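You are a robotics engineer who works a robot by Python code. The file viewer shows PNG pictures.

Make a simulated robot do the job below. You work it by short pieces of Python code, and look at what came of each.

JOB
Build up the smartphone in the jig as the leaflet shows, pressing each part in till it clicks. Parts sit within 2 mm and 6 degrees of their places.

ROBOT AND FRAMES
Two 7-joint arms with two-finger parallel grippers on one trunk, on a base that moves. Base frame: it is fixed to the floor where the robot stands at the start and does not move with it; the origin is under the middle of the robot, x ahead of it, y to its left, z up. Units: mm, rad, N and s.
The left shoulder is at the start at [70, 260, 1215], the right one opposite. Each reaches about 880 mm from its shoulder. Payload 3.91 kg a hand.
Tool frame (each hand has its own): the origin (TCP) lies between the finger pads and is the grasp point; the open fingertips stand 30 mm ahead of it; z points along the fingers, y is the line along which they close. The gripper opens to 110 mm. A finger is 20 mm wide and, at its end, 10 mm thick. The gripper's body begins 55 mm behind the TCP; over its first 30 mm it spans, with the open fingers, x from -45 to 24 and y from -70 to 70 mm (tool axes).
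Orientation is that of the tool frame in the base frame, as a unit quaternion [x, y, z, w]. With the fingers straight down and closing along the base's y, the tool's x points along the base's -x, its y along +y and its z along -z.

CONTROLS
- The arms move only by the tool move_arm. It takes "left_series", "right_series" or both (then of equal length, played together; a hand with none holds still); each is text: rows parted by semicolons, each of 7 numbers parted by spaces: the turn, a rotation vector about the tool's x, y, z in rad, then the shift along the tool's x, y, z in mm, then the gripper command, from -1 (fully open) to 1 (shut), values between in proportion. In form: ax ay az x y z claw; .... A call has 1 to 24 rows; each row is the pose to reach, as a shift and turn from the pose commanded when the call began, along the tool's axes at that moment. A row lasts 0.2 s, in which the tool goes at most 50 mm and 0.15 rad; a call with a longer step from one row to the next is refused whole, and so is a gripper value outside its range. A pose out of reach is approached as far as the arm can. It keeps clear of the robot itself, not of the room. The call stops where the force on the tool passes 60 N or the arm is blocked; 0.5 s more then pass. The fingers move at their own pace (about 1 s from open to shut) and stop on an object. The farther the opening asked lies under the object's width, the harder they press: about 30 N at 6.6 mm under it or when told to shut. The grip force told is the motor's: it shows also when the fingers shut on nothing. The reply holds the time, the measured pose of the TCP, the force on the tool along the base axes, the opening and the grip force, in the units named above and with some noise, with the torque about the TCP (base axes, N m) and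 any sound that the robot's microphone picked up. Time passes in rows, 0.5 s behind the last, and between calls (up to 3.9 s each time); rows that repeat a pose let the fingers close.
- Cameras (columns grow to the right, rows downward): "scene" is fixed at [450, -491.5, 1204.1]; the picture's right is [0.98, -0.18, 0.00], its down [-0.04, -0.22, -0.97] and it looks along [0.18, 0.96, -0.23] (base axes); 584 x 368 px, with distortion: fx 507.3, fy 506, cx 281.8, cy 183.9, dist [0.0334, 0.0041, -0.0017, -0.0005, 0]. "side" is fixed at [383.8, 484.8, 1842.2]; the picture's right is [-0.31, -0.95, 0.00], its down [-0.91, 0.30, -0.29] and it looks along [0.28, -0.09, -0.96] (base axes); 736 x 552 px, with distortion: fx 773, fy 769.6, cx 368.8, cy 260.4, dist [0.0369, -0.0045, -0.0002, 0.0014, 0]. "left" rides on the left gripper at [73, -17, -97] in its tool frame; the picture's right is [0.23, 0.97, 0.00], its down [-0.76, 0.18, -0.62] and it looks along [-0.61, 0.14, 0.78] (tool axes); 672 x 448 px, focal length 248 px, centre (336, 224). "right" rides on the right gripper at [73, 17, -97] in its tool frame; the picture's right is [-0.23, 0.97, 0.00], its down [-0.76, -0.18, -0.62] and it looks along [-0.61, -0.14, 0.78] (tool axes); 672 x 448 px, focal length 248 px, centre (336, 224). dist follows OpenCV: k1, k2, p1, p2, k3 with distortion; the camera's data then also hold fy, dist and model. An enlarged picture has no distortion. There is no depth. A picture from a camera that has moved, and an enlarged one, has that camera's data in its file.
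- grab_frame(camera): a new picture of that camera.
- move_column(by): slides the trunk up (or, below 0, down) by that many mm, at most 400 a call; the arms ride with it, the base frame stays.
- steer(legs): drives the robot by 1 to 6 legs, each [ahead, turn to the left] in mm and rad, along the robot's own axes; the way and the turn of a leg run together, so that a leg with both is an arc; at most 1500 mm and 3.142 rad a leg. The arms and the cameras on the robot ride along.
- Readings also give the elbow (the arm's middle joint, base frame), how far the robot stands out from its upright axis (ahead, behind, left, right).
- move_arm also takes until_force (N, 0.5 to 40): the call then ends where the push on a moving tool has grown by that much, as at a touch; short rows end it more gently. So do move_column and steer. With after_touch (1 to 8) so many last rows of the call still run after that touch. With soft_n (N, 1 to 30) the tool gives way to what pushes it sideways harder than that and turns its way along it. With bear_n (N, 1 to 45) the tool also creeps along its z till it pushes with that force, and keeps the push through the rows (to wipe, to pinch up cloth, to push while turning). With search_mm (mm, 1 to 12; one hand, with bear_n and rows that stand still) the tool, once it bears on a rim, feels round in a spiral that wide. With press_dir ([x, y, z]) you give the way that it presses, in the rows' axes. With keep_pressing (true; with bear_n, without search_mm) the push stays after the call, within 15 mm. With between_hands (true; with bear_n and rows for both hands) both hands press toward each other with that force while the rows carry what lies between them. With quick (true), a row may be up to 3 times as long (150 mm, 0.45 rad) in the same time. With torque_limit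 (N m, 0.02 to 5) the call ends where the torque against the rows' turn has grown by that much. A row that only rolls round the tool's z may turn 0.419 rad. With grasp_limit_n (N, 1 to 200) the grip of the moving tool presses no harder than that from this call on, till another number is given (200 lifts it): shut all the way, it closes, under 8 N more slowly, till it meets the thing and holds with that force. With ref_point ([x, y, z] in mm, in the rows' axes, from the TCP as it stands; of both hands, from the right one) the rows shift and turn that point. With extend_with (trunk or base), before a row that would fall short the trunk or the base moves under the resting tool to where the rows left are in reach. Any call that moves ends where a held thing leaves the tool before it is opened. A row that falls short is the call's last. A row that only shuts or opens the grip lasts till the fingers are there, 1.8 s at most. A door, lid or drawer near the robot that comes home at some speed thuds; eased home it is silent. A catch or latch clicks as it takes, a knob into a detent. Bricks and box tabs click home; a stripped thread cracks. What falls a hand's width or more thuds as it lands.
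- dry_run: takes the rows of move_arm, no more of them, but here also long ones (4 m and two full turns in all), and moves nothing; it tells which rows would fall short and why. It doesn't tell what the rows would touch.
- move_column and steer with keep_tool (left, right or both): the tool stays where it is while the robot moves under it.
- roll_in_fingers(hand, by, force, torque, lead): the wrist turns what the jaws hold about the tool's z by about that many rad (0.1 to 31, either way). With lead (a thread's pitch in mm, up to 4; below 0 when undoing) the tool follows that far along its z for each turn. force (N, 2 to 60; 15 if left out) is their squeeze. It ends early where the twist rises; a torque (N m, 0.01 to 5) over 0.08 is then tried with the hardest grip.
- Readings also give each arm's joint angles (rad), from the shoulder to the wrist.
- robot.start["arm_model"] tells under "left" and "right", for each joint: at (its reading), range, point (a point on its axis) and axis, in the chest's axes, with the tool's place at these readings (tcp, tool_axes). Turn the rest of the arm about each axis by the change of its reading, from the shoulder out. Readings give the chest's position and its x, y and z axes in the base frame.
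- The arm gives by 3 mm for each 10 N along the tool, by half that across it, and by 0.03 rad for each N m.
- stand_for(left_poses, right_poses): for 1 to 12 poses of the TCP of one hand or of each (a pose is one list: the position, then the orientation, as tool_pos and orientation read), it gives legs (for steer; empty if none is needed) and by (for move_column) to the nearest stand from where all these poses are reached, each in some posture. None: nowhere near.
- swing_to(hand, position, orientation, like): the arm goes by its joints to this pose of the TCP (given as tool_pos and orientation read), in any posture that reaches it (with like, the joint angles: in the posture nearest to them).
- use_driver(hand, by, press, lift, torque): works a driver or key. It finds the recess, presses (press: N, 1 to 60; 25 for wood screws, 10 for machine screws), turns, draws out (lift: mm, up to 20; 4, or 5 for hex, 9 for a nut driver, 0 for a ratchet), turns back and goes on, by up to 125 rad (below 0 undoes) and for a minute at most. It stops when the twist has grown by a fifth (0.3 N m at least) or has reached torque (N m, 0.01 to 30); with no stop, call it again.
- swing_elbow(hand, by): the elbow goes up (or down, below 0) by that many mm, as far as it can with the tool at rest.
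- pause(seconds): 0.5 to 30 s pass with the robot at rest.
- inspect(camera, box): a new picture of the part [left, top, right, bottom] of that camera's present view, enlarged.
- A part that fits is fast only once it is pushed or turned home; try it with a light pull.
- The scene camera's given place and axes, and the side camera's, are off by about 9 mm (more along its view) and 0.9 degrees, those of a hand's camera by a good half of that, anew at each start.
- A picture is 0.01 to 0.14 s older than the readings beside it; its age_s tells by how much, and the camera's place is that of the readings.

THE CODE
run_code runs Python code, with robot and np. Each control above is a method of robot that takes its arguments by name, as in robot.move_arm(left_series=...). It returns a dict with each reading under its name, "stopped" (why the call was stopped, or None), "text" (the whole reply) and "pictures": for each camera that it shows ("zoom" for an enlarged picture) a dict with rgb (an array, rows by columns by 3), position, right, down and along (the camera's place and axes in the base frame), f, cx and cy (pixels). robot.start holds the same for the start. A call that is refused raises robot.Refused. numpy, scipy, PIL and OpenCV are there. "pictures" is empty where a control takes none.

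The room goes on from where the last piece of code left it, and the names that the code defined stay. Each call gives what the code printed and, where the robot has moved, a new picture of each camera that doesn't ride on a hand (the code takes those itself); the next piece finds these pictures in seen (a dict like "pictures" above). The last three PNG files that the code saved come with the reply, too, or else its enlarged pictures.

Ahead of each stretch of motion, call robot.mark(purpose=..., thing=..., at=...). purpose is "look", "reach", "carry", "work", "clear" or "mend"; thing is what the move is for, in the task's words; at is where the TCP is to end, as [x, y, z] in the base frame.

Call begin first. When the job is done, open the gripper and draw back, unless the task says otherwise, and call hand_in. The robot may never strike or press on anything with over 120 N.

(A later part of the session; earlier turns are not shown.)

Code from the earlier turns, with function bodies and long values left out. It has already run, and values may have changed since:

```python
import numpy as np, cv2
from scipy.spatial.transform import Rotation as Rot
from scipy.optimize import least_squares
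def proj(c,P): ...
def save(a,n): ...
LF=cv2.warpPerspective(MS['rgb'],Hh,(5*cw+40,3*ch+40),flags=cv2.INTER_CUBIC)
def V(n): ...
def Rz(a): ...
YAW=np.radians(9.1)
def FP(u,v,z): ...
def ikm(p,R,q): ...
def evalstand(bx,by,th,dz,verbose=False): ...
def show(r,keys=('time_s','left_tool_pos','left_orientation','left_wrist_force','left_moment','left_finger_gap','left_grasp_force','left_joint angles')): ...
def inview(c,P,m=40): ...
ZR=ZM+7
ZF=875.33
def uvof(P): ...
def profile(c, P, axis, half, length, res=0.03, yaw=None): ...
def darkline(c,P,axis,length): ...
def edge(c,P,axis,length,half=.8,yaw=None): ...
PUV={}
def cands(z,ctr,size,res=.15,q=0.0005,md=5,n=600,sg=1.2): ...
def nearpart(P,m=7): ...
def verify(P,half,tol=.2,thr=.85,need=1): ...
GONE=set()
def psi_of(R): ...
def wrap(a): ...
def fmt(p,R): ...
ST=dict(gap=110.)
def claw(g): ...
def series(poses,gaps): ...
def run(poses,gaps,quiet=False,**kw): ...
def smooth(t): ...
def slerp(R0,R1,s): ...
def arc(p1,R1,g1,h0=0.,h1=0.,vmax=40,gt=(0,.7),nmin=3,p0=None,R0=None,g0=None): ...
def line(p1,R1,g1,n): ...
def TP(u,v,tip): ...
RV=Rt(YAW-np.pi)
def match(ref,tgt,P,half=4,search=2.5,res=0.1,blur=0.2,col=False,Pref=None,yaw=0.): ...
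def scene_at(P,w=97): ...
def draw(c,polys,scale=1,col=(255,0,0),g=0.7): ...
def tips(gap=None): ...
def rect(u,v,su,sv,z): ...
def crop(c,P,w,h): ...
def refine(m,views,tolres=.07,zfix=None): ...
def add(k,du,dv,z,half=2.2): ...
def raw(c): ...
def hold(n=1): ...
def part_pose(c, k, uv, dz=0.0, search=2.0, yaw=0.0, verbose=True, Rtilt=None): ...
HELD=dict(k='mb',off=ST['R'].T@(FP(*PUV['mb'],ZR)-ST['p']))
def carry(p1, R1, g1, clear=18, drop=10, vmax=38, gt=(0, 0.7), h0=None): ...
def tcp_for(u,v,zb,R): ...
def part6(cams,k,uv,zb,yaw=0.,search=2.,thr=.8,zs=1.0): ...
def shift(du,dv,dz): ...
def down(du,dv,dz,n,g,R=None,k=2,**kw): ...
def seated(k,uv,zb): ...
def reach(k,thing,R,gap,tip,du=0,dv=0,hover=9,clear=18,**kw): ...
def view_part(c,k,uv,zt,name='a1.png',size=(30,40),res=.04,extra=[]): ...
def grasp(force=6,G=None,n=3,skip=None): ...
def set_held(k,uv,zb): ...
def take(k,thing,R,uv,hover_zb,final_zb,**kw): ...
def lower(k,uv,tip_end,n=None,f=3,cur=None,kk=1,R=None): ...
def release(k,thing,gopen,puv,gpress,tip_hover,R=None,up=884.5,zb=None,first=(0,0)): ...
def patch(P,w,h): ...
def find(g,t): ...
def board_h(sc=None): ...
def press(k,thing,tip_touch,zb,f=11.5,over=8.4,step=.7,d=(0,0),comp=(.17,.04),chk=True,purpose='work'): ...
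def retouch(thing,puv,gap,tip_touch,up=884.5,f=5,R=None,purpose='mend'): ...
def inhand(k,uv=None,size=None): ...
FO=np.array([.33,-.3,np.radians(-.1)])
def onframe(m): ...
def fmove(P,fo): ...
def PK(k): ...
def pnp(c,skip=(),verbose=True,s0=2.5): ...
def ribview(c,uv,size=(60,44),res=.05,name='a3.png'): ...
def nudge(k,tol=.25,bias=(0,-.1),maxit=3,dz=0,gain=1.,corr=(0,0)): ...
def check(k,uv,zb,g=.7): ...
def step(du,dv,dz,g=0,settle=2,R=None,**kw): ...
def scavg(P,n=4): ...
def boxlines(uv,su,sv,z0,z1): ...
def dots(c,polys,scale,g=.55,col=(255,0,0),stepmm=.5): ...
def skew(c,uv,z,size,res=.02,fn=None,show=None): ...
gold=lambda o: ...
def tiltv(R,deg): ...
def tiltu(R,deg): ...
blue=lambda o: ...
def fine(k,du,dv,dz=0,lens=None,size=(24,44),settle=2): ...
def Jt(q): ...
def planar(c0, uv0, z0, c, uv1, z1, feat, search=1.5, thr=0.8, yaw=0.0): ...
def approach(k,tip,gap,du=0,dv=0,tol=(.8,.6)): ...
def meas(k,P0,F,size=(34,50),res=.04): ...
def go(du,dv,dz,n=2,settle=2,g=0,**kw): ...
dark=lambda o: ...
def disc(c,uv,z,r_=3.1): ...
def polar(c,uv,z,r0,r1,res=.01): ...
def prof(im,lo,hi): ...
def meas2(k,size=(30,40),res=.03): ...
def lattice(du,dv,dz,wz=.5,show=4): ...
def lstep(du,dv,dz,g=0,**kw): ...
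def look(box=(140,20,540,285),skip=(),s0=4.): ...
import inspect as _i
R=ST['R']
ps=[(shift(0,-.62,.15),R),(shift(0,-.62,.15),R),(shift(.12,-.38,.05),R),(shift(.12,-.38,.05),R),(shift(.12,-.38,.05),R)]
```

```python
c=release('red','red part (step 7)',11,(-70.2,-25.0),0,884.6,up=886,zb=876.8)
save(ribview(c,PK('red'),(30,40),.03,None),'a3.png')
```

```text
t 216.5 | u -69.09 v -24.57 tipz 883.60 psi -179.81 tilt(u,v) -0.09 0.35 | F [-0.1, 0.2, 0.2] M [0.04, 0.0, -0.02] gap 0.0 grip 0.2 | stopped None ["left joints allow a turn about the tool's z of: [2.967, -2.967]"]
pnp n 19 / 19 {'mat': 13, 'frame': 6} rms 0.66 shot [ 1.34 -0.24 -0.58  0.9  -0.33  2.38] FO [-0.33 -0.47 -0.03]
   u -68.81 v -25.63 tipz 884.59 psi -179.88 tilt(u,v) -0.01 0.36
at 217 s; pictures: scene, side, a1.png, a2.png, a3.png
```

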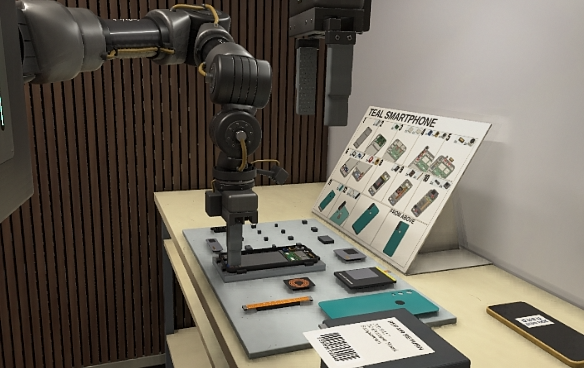

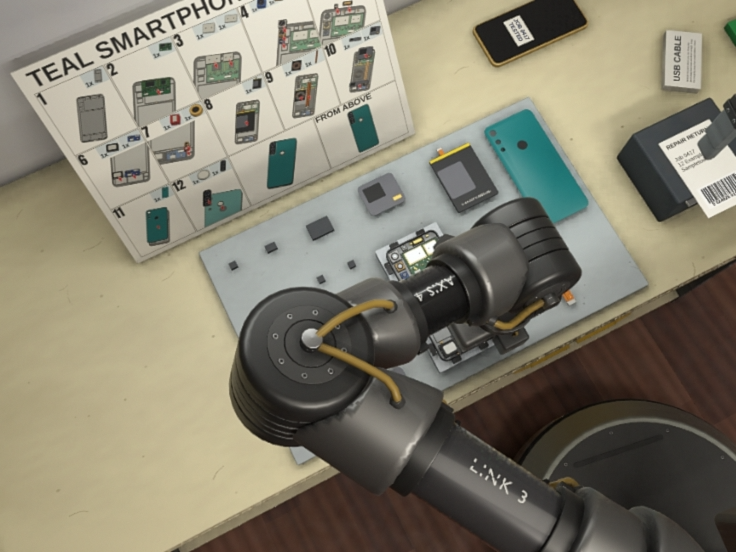

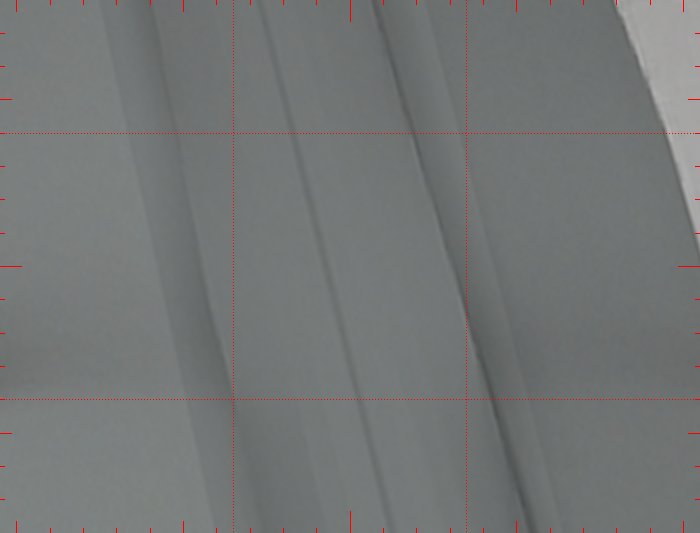

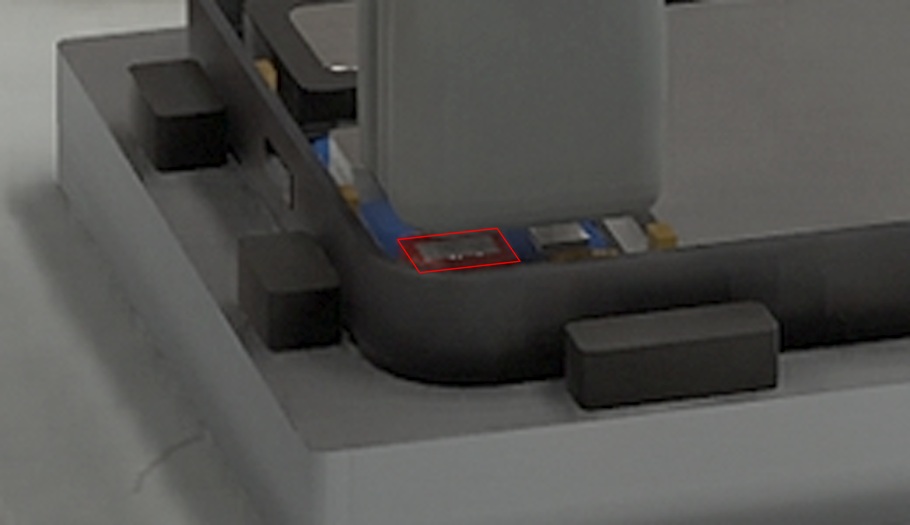

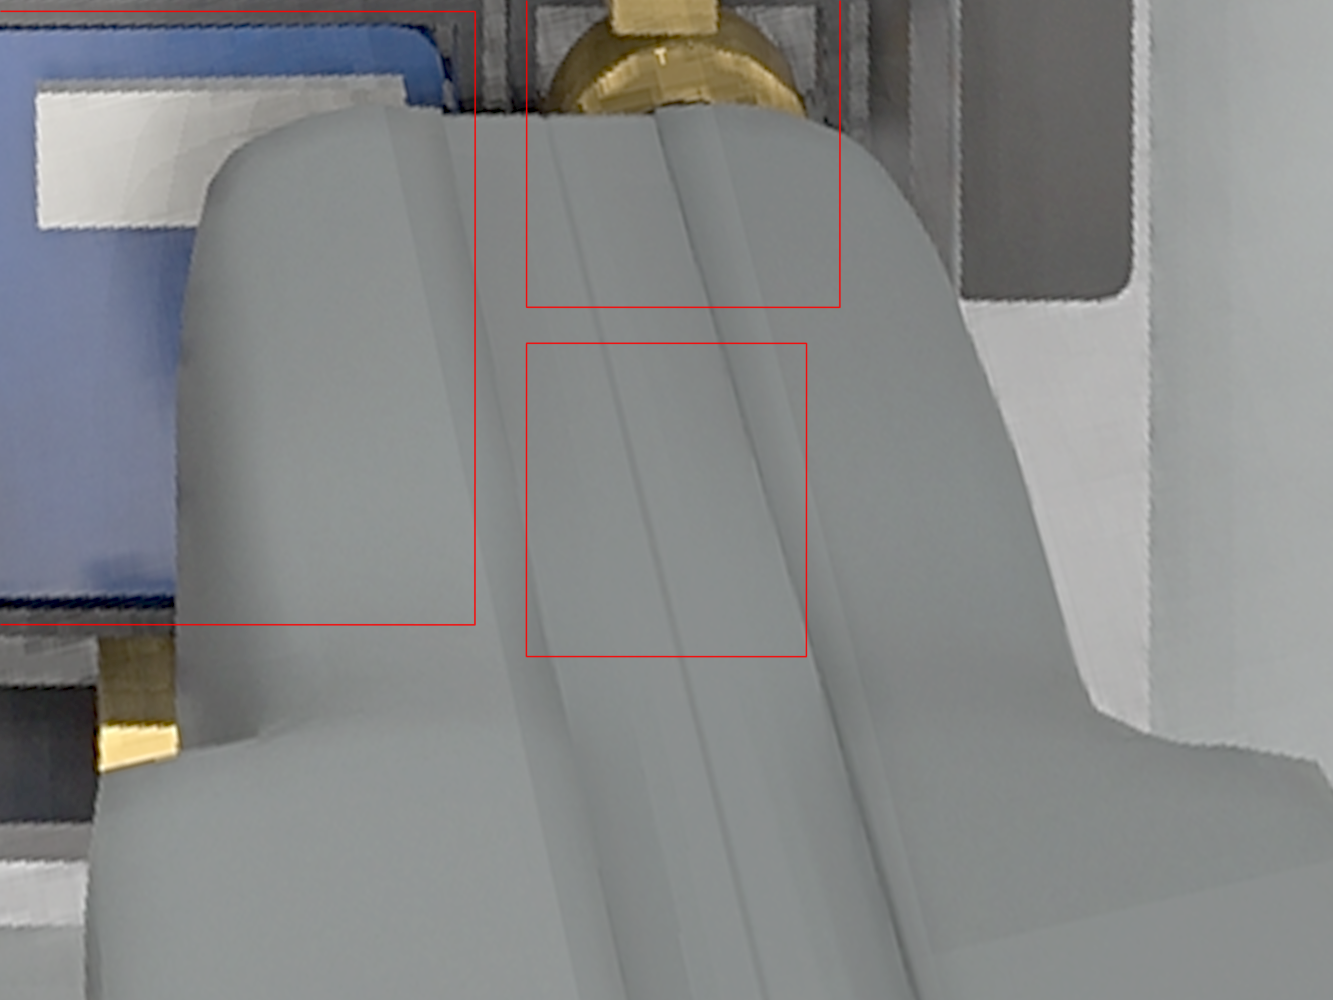

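```python
c=press('red','red part (step 7)',882.4,ZF+.1,f=9,d=(-1.1,.25))
```

```text
t 218.6 | u -71.03 v -24.66 tipz 880.20 psi -179.81 tilt(u,v) -0.09 0.35 | F [0.5, -0.2, 1.2] M [0.03, 0.03, -0.01] gap 0.0 grip 0.1 | stopped stopped in row 8 (left hand): the force on the tool changed by as much as was asked; the commanded pose now lies on the row's line, as far along as the tool got ["left joints allow a turn about the tool's z of: [2.967, -2.967]", 'heard: snap', "stopped in row 8 (left hand): the force on the tool changed by as much as was asked; the commanded pose now lies on the row's line, as far along as the tool got"]
HEARD ['heard: snap'] 13 rows
pnp n 18 / 18 {'mat': 12, 'frame': 6} rms 0.65 shot [-0.74  0.07  0.4   1.18  0.14  0.87] FO [-0.39 -0.5  -0.07]
   u -70.65 v -25.66 tipz 881.03 psi -179.90 tilt(u,v) 0.11 0.33
at 219 s; pictures: scene, side, a1.png, a2.png
```

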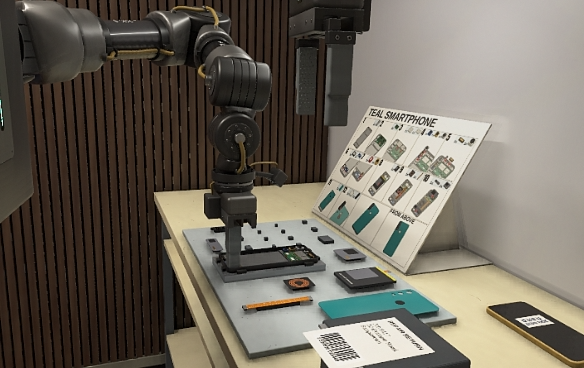

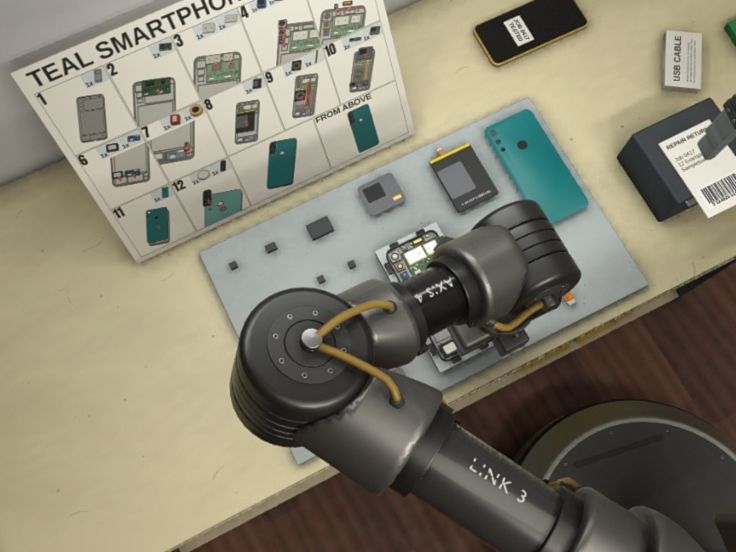

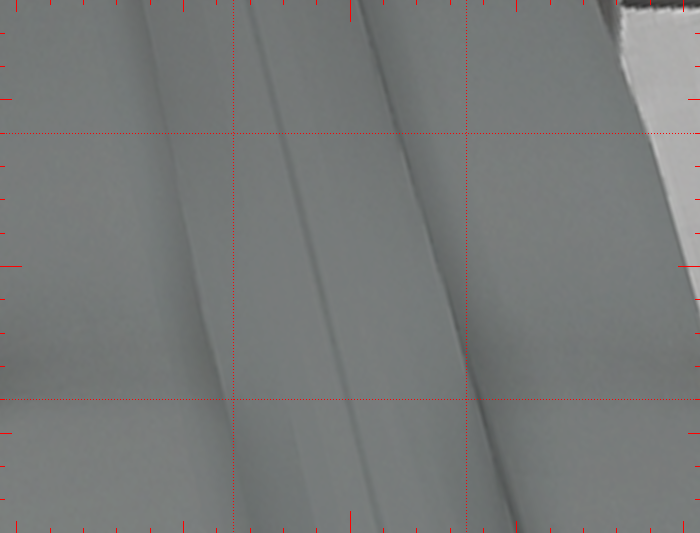

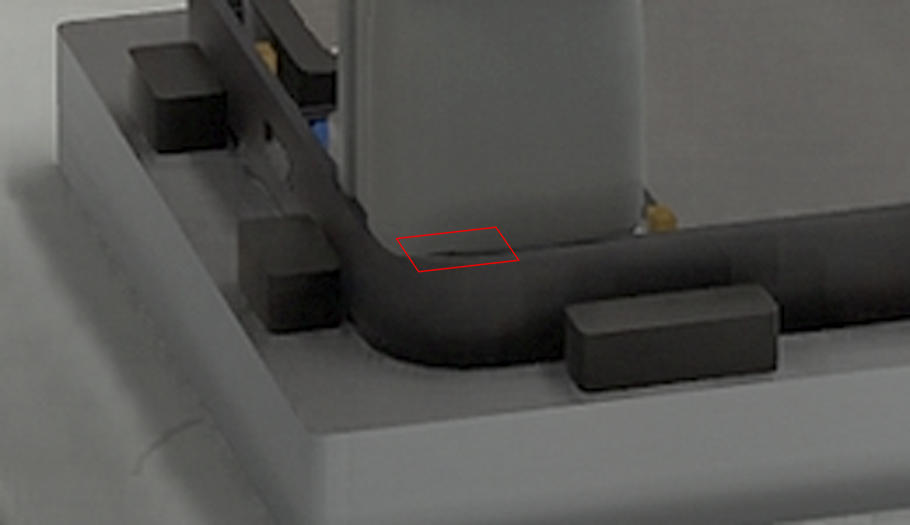

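```python
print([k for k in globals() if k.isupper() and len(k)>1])
for k in ['bat','coil','flex','back','tc','bc']: print(k,FP(*PUV[k],ZR))
print(FP(0,0,ZR))
print(ST['r']['text'])
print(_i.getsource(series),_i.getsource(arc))
G=TP(*PUV['bat'],880)
ps,gs=carry(G,RV,72,clear=18,gt=(.12,.7))
print(robot.dry_run(left_series=series(ps,gs))['text'])
for k in ['flex','back','coil']:
    print(k,robot.dry_run(left_series=series([(TP(*PUV[k],920),RV),(TP(*PUV[k],868),RV)],[50,50]))['text'])
save(cv2.resize(LF[700:1500,1200:3140],None,fx=.8,fy=.8,interpolation=cv2.INTER_AREA),'lf.png')
```

```text
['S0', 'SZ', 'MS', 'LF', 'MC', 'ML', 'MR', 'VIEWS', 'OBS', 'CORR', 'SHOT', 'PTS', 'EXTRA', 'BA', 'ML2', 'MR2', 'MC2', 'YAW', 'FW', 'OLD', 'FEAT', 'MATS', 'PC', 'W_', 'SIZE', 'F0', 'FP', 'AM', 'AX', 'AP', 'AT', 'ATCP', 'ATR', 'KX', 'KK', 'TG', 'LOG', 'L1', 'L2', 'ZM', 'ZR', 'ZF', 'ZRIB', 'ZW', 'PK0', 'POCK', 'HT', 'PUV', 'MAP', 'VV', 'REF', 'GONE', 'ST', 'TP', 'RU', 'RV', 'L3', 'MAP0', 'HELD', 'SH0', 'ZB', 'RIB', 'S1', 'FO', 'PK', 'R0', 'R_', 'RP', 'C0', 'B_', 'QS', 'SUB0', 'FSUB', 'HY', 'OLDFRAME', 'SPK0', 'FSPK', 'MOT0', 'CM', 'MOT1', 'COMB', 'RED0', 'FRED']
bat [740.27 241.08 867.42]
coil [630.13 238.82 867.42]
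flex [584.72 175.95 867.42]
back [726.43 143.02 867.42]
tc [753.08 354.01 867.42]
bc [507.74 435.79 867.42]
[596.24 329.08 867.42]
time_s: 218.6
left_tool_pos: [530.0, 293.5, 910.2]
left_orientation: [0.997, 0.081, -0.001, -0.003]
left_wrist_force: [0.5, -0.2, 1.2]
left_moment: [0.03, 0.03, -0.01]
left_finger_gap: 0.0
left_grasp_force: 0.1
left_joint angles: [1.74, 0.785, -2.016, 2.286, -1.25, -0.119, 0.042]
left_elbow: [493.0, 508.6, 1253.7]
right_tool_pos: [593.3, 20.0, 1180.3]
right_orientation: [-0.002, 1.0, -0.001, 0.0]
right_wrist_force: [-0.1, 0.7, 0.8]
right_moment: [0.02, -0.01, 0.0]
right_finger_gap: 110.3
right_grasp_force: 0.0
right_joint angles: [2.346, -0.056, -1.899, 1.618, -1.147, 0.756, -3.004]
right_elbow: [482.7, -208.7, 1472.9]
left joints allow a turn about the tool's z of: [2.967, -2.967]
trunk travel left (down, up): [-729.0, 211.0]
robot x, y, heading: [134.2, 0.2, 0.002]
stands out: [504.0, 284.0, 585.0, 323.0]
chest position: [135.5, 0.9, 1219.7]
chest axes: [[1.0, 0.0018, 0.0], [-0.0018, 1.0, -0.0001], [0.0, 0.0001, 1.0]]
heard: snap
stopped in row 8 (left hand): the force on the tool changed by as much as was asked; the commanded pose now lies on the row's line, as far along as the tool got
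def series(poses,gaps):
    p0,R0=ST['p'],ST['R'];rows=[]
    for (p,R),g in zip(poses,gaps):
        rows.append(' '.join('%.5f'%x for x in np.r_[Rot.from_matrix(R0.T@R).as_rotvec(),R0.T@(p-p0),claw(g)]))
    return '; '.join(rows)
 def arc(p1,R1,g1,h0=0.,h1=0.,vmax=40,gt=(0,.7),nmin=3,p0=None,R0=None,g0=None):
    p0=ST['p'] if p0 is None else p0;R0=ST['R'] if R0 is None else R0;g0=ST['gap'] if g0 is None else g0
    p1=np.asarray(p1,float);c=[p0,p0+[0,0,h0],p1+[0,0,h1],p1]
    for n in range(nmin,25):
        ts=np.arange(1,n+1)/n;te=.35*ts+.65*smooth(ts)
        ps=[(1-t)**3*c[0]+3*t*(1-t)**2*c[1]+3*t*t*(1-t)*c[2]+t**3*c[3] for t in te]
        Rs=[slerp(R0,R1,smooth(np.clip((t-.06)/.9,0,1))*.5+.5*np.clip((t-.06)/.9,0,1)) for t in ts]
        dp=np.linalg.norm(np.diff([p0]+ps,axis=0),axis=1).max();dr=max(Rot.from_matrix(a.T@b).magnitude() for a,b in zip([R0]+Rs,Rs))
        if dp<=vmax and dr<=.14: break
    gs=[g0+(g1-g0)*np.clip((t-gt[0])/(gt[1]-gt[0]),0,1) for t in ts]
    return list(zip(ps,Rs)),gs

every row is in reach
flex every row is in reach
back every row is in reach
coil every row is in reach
at 219 s; pictures: scene, side, lf.png
```

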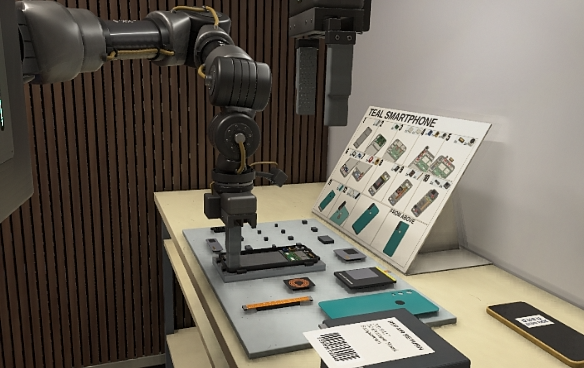

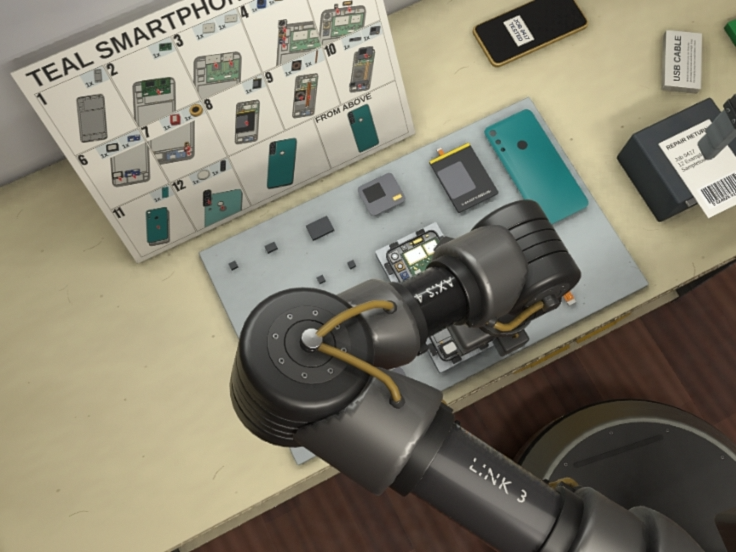

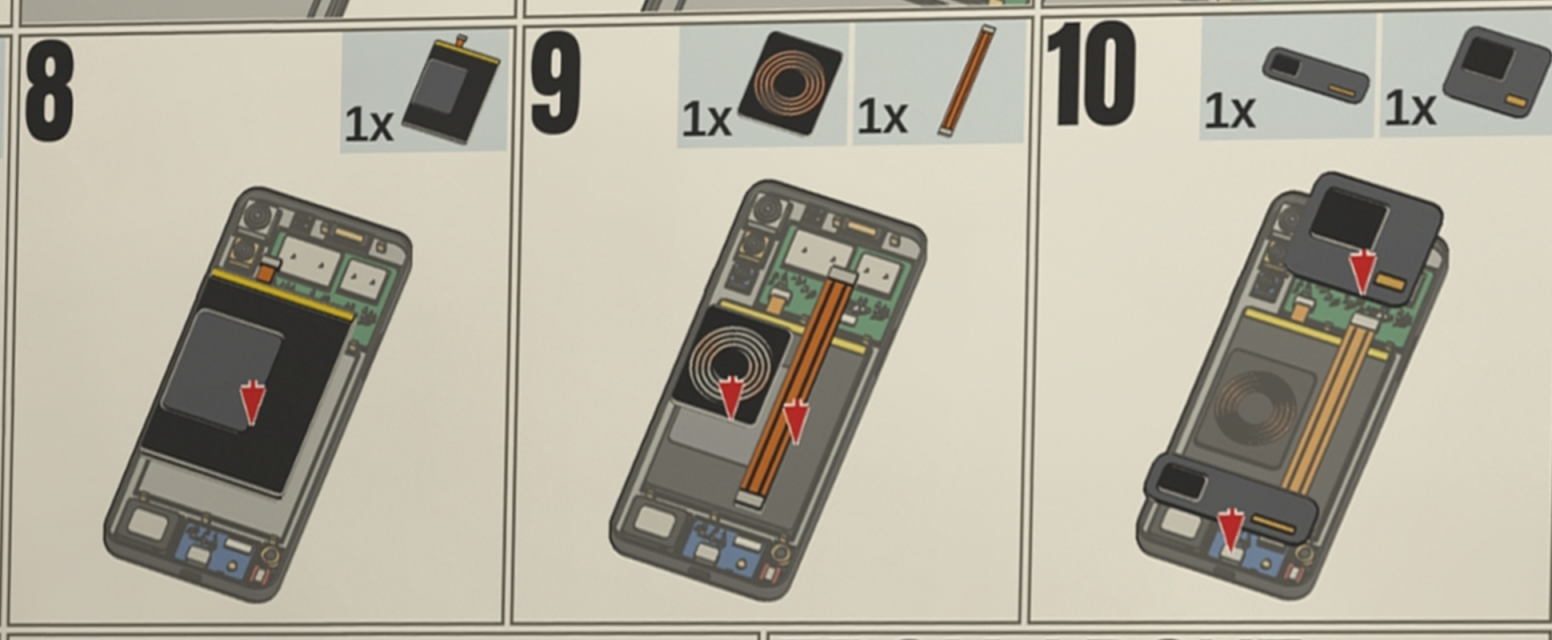

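```python
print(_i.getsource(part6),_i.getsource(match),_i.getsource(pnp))
c=reach('bat','battery (step 8)',RV,72,871.3,hover=8,clear=20)
C0=c
save(view_part(c,'bat',PUV['bat'],ZR+4.4,None,(116,90),.09),'a1.png')
```

```text
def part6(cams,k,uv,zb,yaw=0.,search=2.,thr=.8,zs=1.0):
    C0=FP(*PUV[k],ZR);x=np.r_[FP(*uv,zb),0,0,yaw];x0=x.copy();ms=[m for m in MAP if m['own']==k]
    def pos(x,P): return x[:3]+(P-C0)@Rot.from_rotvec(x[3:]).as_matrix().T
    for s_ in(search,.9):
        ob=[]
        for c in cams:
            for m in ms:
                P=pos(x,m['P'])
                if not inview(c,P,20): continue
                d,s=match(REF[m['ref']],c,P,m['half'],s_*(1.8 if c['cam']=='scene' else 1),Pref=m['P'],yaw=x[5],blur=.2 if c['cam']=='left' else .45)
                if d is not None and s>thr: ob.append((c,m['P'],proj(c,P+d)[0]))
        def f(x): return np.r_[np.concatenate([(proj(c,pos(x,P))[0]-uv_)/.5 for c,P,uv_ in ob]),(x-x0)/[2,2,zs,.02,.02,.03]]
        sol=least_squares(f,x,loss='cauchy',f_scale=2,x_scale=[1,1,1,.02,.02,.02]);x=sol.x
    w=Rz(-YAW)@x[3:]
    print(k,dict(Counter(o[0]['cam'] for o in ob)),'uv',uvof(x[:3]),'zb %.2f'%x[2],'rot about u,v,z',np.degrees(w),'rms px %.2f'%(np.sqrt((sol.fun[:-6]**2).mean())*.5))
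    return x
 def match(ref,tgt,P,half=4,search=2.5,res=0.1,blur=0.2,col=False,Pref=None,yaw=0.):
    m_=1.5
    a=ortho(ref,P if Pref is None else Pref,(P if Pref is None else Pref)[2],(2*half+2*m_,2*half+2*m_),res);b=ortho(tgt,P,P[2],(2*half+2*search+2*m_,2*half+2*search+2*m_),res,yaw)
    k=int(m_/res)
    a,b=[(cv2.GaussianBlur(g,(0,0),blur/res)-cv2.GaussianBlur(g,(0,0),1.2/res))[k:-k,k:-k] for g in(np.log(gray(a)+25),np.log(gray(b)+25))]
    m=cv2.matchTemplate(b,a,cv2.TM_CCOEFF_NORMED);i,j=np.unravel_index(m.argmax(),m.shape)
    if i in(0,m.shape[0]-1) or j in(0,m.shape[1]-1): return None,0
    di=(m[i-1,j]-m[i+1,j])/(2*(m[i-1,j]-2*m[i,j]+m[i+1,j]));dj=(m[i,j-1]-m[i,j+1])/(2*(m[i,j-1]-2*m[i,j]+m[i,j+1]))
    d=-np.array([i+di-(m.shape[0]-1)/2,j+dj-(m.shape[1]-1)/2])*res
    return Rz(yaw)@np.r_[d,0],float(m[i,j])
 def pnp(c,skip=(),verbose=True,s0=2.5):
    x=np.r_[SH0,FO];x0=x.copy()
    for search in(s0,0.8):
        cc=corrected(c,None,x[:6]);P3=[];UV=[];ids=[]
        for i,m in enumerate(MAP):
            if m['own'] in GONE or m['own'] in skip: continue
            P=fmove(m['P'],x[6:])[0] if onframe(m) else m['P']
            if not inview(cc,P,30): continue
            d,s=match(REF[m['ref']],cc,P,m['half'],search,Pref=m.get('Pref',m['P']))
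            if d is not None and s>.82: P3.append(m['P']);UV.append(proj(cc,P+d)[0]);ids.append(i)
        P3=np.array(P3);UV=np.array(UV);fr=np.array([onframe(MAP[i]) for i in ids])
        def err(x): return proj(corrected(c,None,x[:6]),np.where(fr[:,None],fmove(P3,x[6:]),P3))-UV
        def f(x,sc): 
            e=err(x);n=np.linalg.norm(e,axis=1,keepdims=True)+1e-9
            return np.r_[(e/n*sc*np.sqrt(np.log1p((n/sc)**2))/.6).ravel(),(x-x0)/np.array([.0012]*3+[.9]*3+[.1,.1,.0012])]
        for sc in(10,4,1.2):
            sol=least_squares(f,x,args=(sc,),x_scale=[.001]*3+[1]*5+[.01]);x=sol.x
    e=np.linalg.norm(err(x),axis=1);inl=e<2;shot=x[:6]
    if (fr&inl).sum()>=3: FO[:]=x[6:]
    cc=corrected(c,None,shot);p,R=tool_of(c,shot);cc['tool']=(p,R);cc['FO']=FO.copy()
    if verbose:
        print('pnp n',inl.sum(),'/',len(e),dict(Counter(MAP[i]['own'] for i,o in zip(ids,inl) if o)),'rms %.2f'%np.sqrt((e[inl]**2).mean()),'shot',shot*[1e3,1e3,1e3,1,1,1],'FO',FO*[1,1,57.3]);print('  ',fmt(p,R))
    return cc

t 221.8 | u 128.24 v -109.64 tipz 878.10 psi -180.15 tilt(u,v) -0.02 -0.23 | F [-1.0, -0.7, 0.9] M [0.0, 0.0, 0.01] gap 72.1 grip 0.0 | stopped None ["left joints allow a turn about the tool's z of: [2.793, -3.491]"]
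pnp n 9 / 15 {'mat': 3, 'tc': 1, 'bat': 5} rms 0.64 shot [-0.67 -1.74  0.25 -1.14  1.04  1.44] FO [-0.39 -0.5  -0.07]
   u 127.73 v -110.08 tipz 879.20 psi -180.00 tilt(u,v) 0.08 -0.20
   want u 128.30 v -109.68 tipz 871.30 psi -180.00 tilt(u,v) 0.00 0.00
at 222 s; pictures: scene, side, a1.png
```

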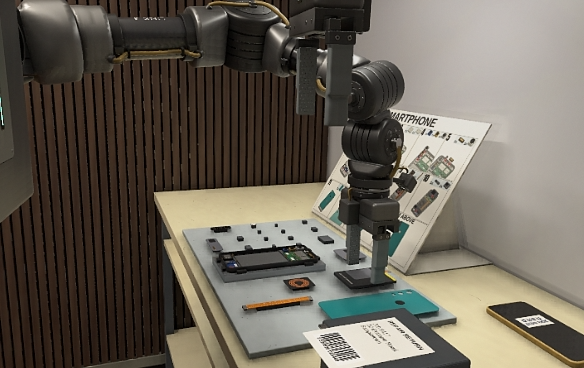

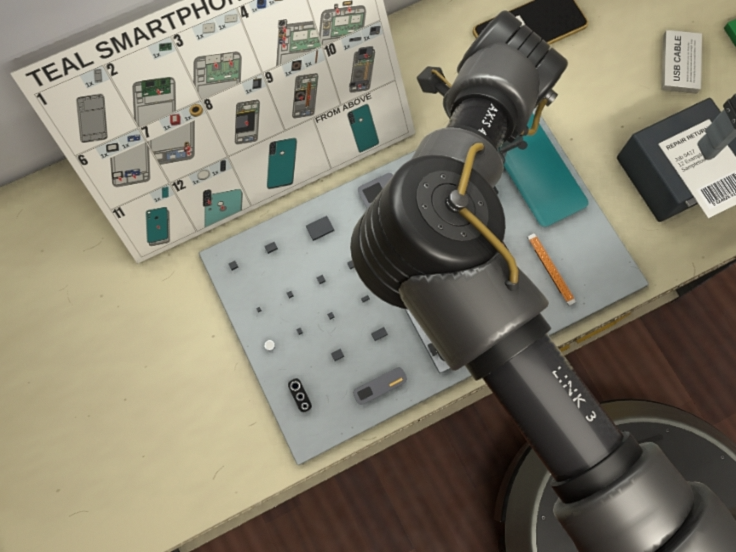

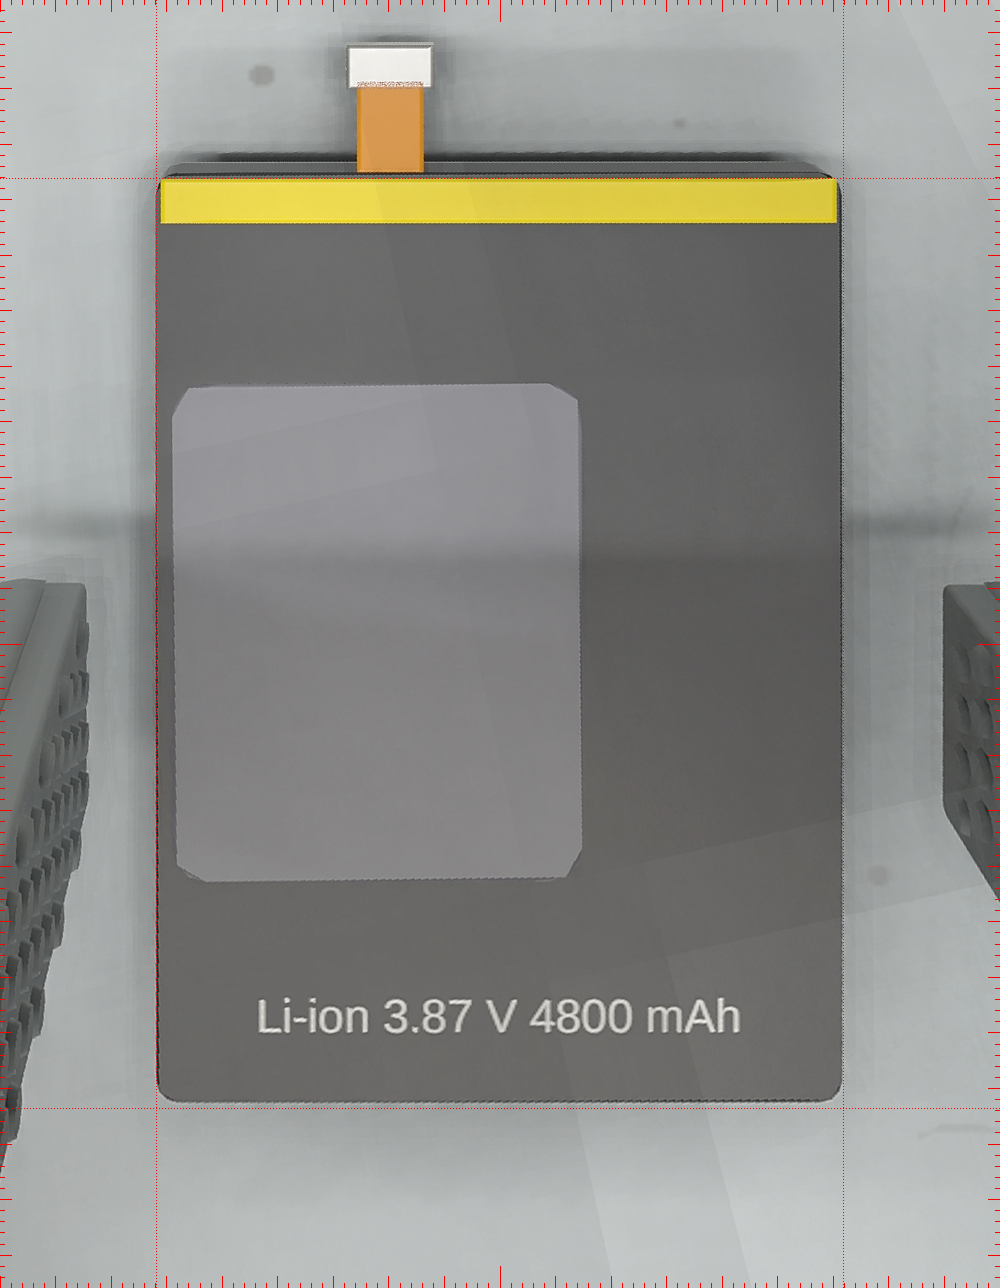

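```python
BAT0=(128.88,-109.68)
FBAT=[(38.2,28.2,4.4,2.0),(38.2,-28.2,4.4,2.0),(22.6,-7.0,4.4,3),(22.3,28.0,4.4,2.2),(-21.5,-7.2,4.4,3),(-21.7,27.8,4.4,2.2),(-34.2,18,4.4,3),(-34.2,6,4.4,3),(-34.2,-6,4.4,3),(-34.2,-18,4.4,3)]
def fit6(c0,uv0,z0,c,uv1,z1,feat,search=2.,thr=.8,zs=1.5,ts=.03,rot=(0,0,0),cams=None):
    x=np.r_[FP(*uv1,z1),rot];x0=x.copy();Cc=FP(*uv0,z0)
    Ps=[(FP(uv0[0]+du,uv0[1]+dv,z0+dz),hf) for du,dv,dz,hf in feat]
    def pos(x,P): return x[:3]+(P-Cc)@Rot.from_rotvec(x[3:]).as_matrix().T
    for s_ in(search,.8):
        ob=[]
        for P0,hf in Ps:
            P=pos(x,P0)
            if not inview(c,P,15): continue
            d,s=match(c0,c,P,hf,s_,Pref=P0,yaw=x[5],blur=.15)
            if d is not None and s>thr: ob.append((P0,proj(c,P+d)[0]))
        def f(x): return np.r_[np.concatenate([(proj(c,pos(x,P))[0]-q)/.4 for P,q in ob]),(x-x0)/[2,2,zs,ts,ts,.05]]
        sol=least_squares(f,x,loss='cauchy',f_scale=2,x_scale=[1,1,1,.02,.02,.02]);x=sol.x
    w=np.degrees(Rz(-YAW)@x[3:]);cov=np.linalg.inv(sol.jac.T@sol.jac)
    print('fit6 n',len(ob),'/',len(feat),'uv',uvof(x[:3]),'zb %.2f'%x[2],'rot u,v,z',w,'rms px %.2f'%(np.sqrt((sol.fun[:-6]**2).mean())*.4),'sd',np.sqrt(np.diag(cov))*[1,1,1,57.3,57.3,57.3])
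    return x
c=approach('bat',871.3,68,du=.5,tol=(.6,.6))
x=fit6(C0,BAT0,ZR,c,BAT0,ZR,FBAT)
save(view_part(c,'bat',BAT0,ZR+4.4,None,(116,90),.11),'a1.png')
```

```text
t 222.7 | u 129.34 v -109.72 tipz 870.00 psi -180.15 tilt(u,v) -0.13 -0.22 | F [0.3, 0.3, 0.3] M [0.01, -0.02, 0.02] gap 68.3 grip 0.1 | stopped None ["left joints allow a turn about the tool's z of: [2.793, -3.491]"]
pnp n 8 / 12 {'mat': 3, 'bat': 5} rms 0.69 shot [ 0.09 -0.33 -0.39 -0.66  0.1   2.01] FO [-0.39 -0.5  -0.07]
   u 128.53 v -109.26 tipz 871.20 psi -180.02 tilt(u,v) -0.10 -0.20
   want [ 128.8  -109.68] 871.3
fit6 n 10 / 10 uv [ 128.81 -109.7 ] zb 867.27 rot u,v,z [ 0.04  0.2  -0.05] rms px 0.38 sd [0.05 0.03 0.1  0.11 0.1  0.04]
at 223 s; pictures: scene, side, a1.png
```

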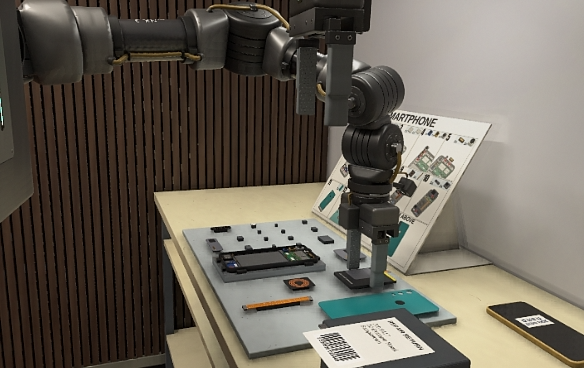

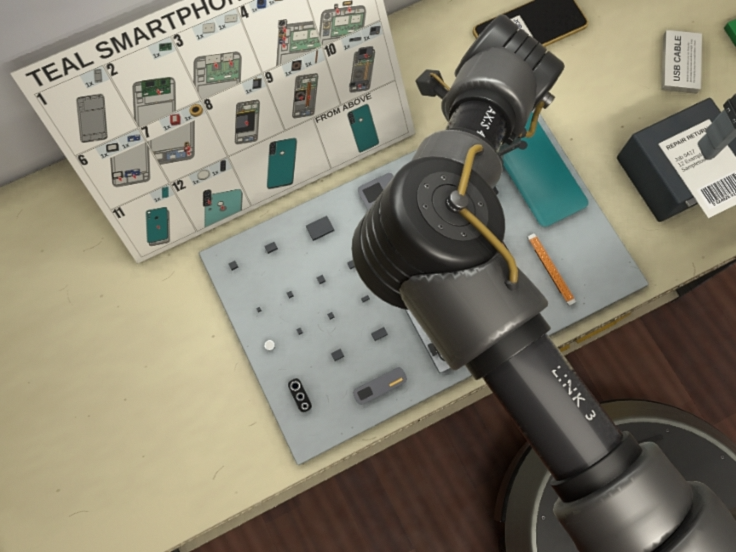

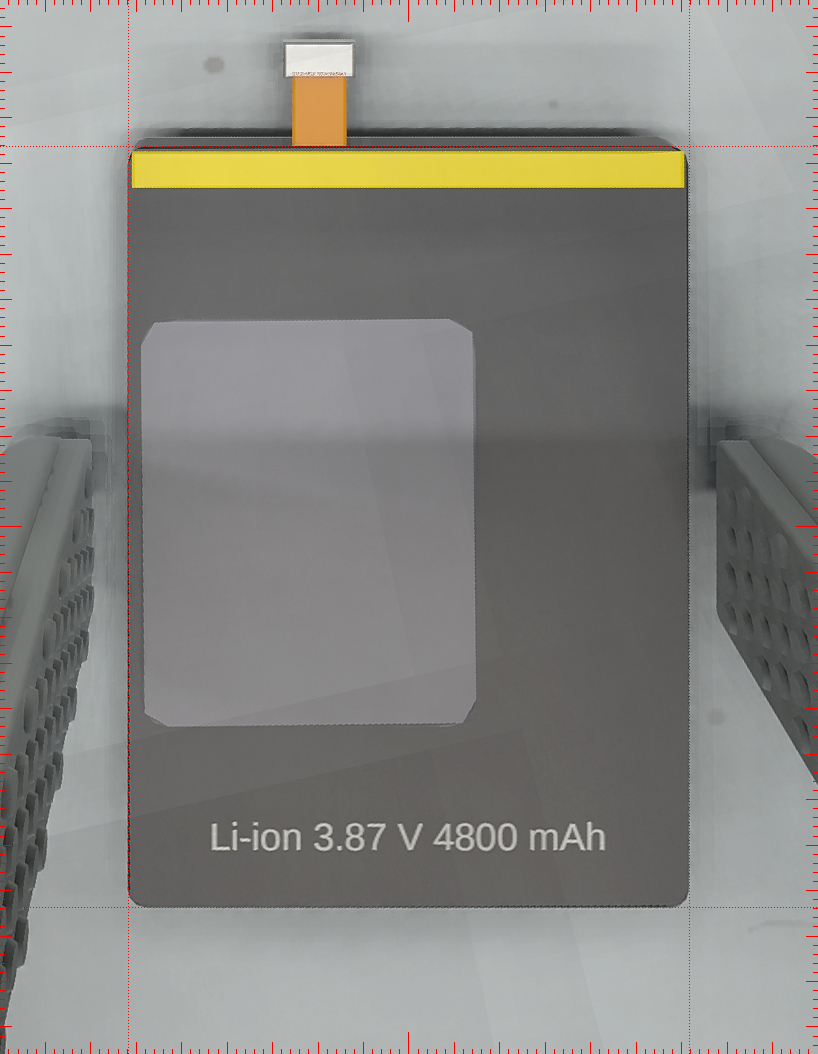

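```python
def held6(k,x):
    HELD.clear();HELD.update(k=k,off=ST['R'].T@(x[:3]-ST['p']),Rp=ST['R'].T@Rot.from_rotvec(x[3:]).as_matrix());print('held off',HELD['off'])
def shut(force=8):
    r=run([(ST['p'],ST['R'])],[0],grasp_limit_n=force);GONE.add(ST['k']);return look()
c=shut(9)
x=fit6(C0,BAT0,ZR,c,BAT0,ZR,FBAT);held6('bat',x)
save(view_part(c,'bat',uvof(x[:3]),x[2]+4.4,None,(116,90),.11),'a1.png')
```

```text
t 223.7 | u 129.35 v -109.62 tipz 869.80 psi -180.15 tilt(u,v) -0.13 -0.22 | F [-0.8, 0.1, -0.2] M [-0.01, -0.05, -0.03] gap 61.5 grip 7.1 | stopped None ["left joints allow a turn about the tool's z of: [2.793, -3.491]"]
pnp n 5 / 6 {'mat': 5} rms 0.68 shot [ 1.56 -0.2  -0.34  0.71  1.16  1.37] FO [-0.39 -0.5  -0.07]
   u 128.68 v -109.97 tipz 871.64 psi -180.02 tilt(u,v) -0.03 -0.12
fit6 n 10 / 10 uv [ 128.85 -110.01] zb 867.21 rot u,v,z [ 0.07  0.08 -0.03] rms px 0.66 sd [0.05 0.03 0.09 0.11 0.09 0.04]
held off [ 0.18 -0.03 34.43]
at 224 s; pictures: scene, side, a1.png
```

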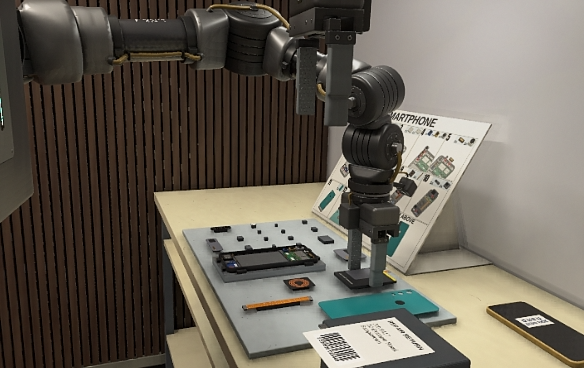

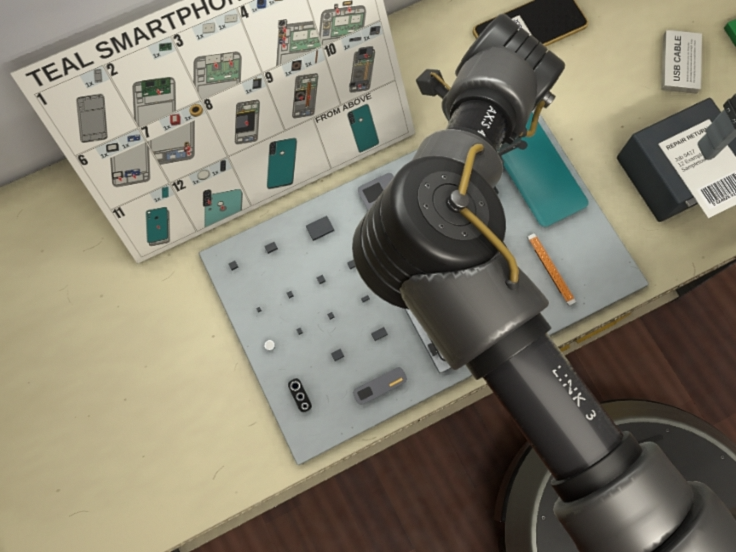

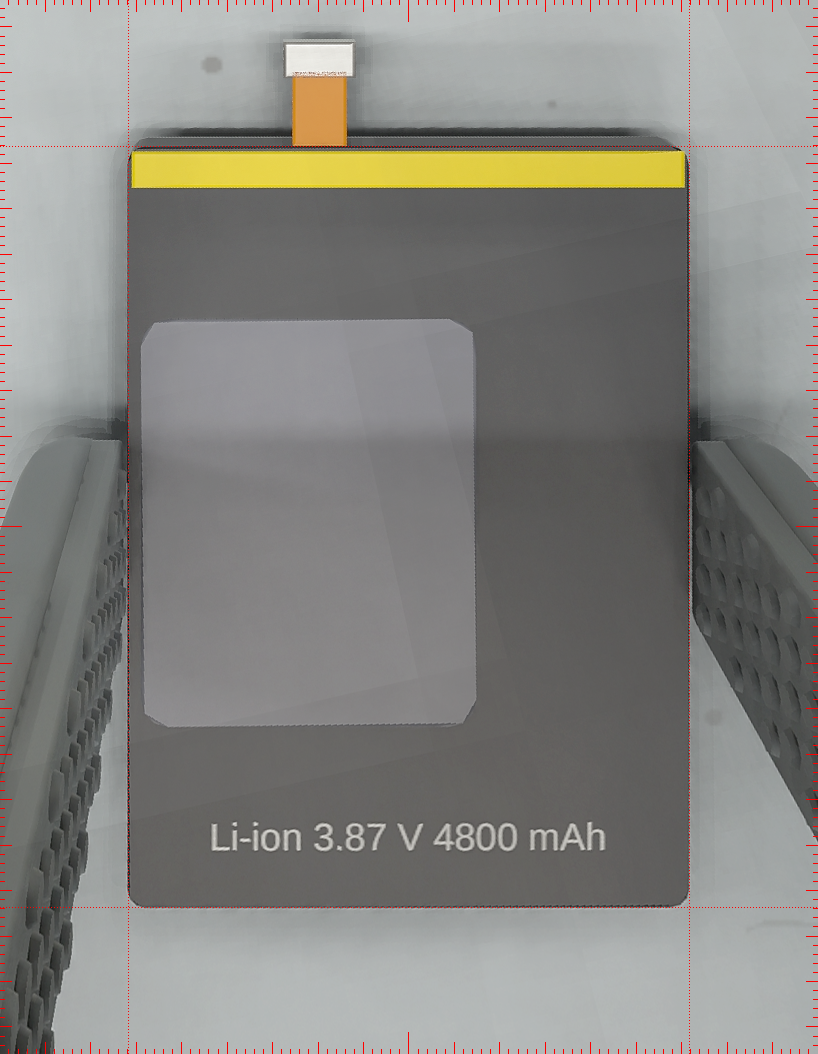

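```python
def m6(k,P0,F,tgt=None,size=None,res=None,z0=None,**kw):
    c=look();Pb=ST['p']+ST['R']@HELD['off'];rot=Rot.from_matrix(ST['R']@HELD['Rp']).as_rotvec()
    x=fit6(C0,P0,ZR if z0 is None else z0,c,uvof(Pb),Pb[2],F,rot=rot,**kw);ST['x']=x
    t=PK(k) if tgt is None else tgt;ST['e']=t-uvof(x[:3]);ST['eyaw']=np.degrees(FO[2]-x[5])
    print('   by offset',uvof(Pb),'zb %.2f'%Pb[2],'| target',t,'to go',ST['e'],'yaw to go %.2f'%ST['eyaw'],'| off now',ST['R'].T@(x[:3]-ST['p']));return c
G=tcp_for(*PK('bat'),881.8,RV)
robot.mark(purpose='carry',thing='battery (step 8)',at=[float(x) for x in tcp_for(*PK('bat'),878.7,RV)])
ps,gs=carry(G,RV,0,clear=20,vmax=30);r=run(ps,gs)
c=m6('bat',BAT0,FBAT)
save(ribview(c,PK('bat'),(130,90),.1,None),'a3.png')
```

```text
t 224.7 | u 128.36 v -108.85 tipz 878.70 psi -180.15 tilt(u,v) -0.13 -0.22 | F [0.4, -0.3, 0.5] M [0.0, 0.01, -0.03] gap 50.0 grip 0.0 | stopped stopped in row 3 (left hand): the held thing left the tool; the commanded pose is now the measured one ["left joints allow a turn about the tool's z of: [2.793, -3.491]", 'stopped in row 3 (left hand): the held thing left the tool; the commanded pose is now the measured one']
pnp n 11 / 12 {'mat': 5, 'tc': 2, 'shB_in': 2, 'shS_in': 2} rms 1.07 shot [ 0.1  -0.98  1.32 -0.93  1.01  1.04] FO [-0.43 -0.37 -0.01]
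   u 127.88 v -108.09 tipz 880.35 psi -179.96 tilt(u,v) -0.02 -0.35
Traceback (most recent call last):
  File "code187", line 9, in <module>
    c=m6('bat',BAT0,FBAT)
  File "code187", line 3, in m6
    x=fit6(C0,P0,ZR if z0 is None else z0,c,uvof(Pb),Pb[2],F,rot=rot,**kw);ST['x']=x
  File "code185", line 15, in fit6
    sol=least_squares(f,x,loss='cauchy',f_scale=2,x_scale=[1,1,1,.02,.02,.02]);x=sol.x
  File "code185", line 14, in f
    def f(x): return np.r_[np.concatenate([(proj(c,pos(x,P))[0]-q)/.4 for P,q in ob]),(x-x0)/[2,2,zs,ts,ts,.05]]
                           ~~~~~~~~~~~~~~^^^^^^^^^^^^^^^^^^^^^^^^^^^^^^^^^^^^^^^^^^^^
ValueError: need at least one array to concatenate
at 228 s; pictures: scene, side, 2981_zoom.png, 2982_zoom.png, 2983_zoom.png
```

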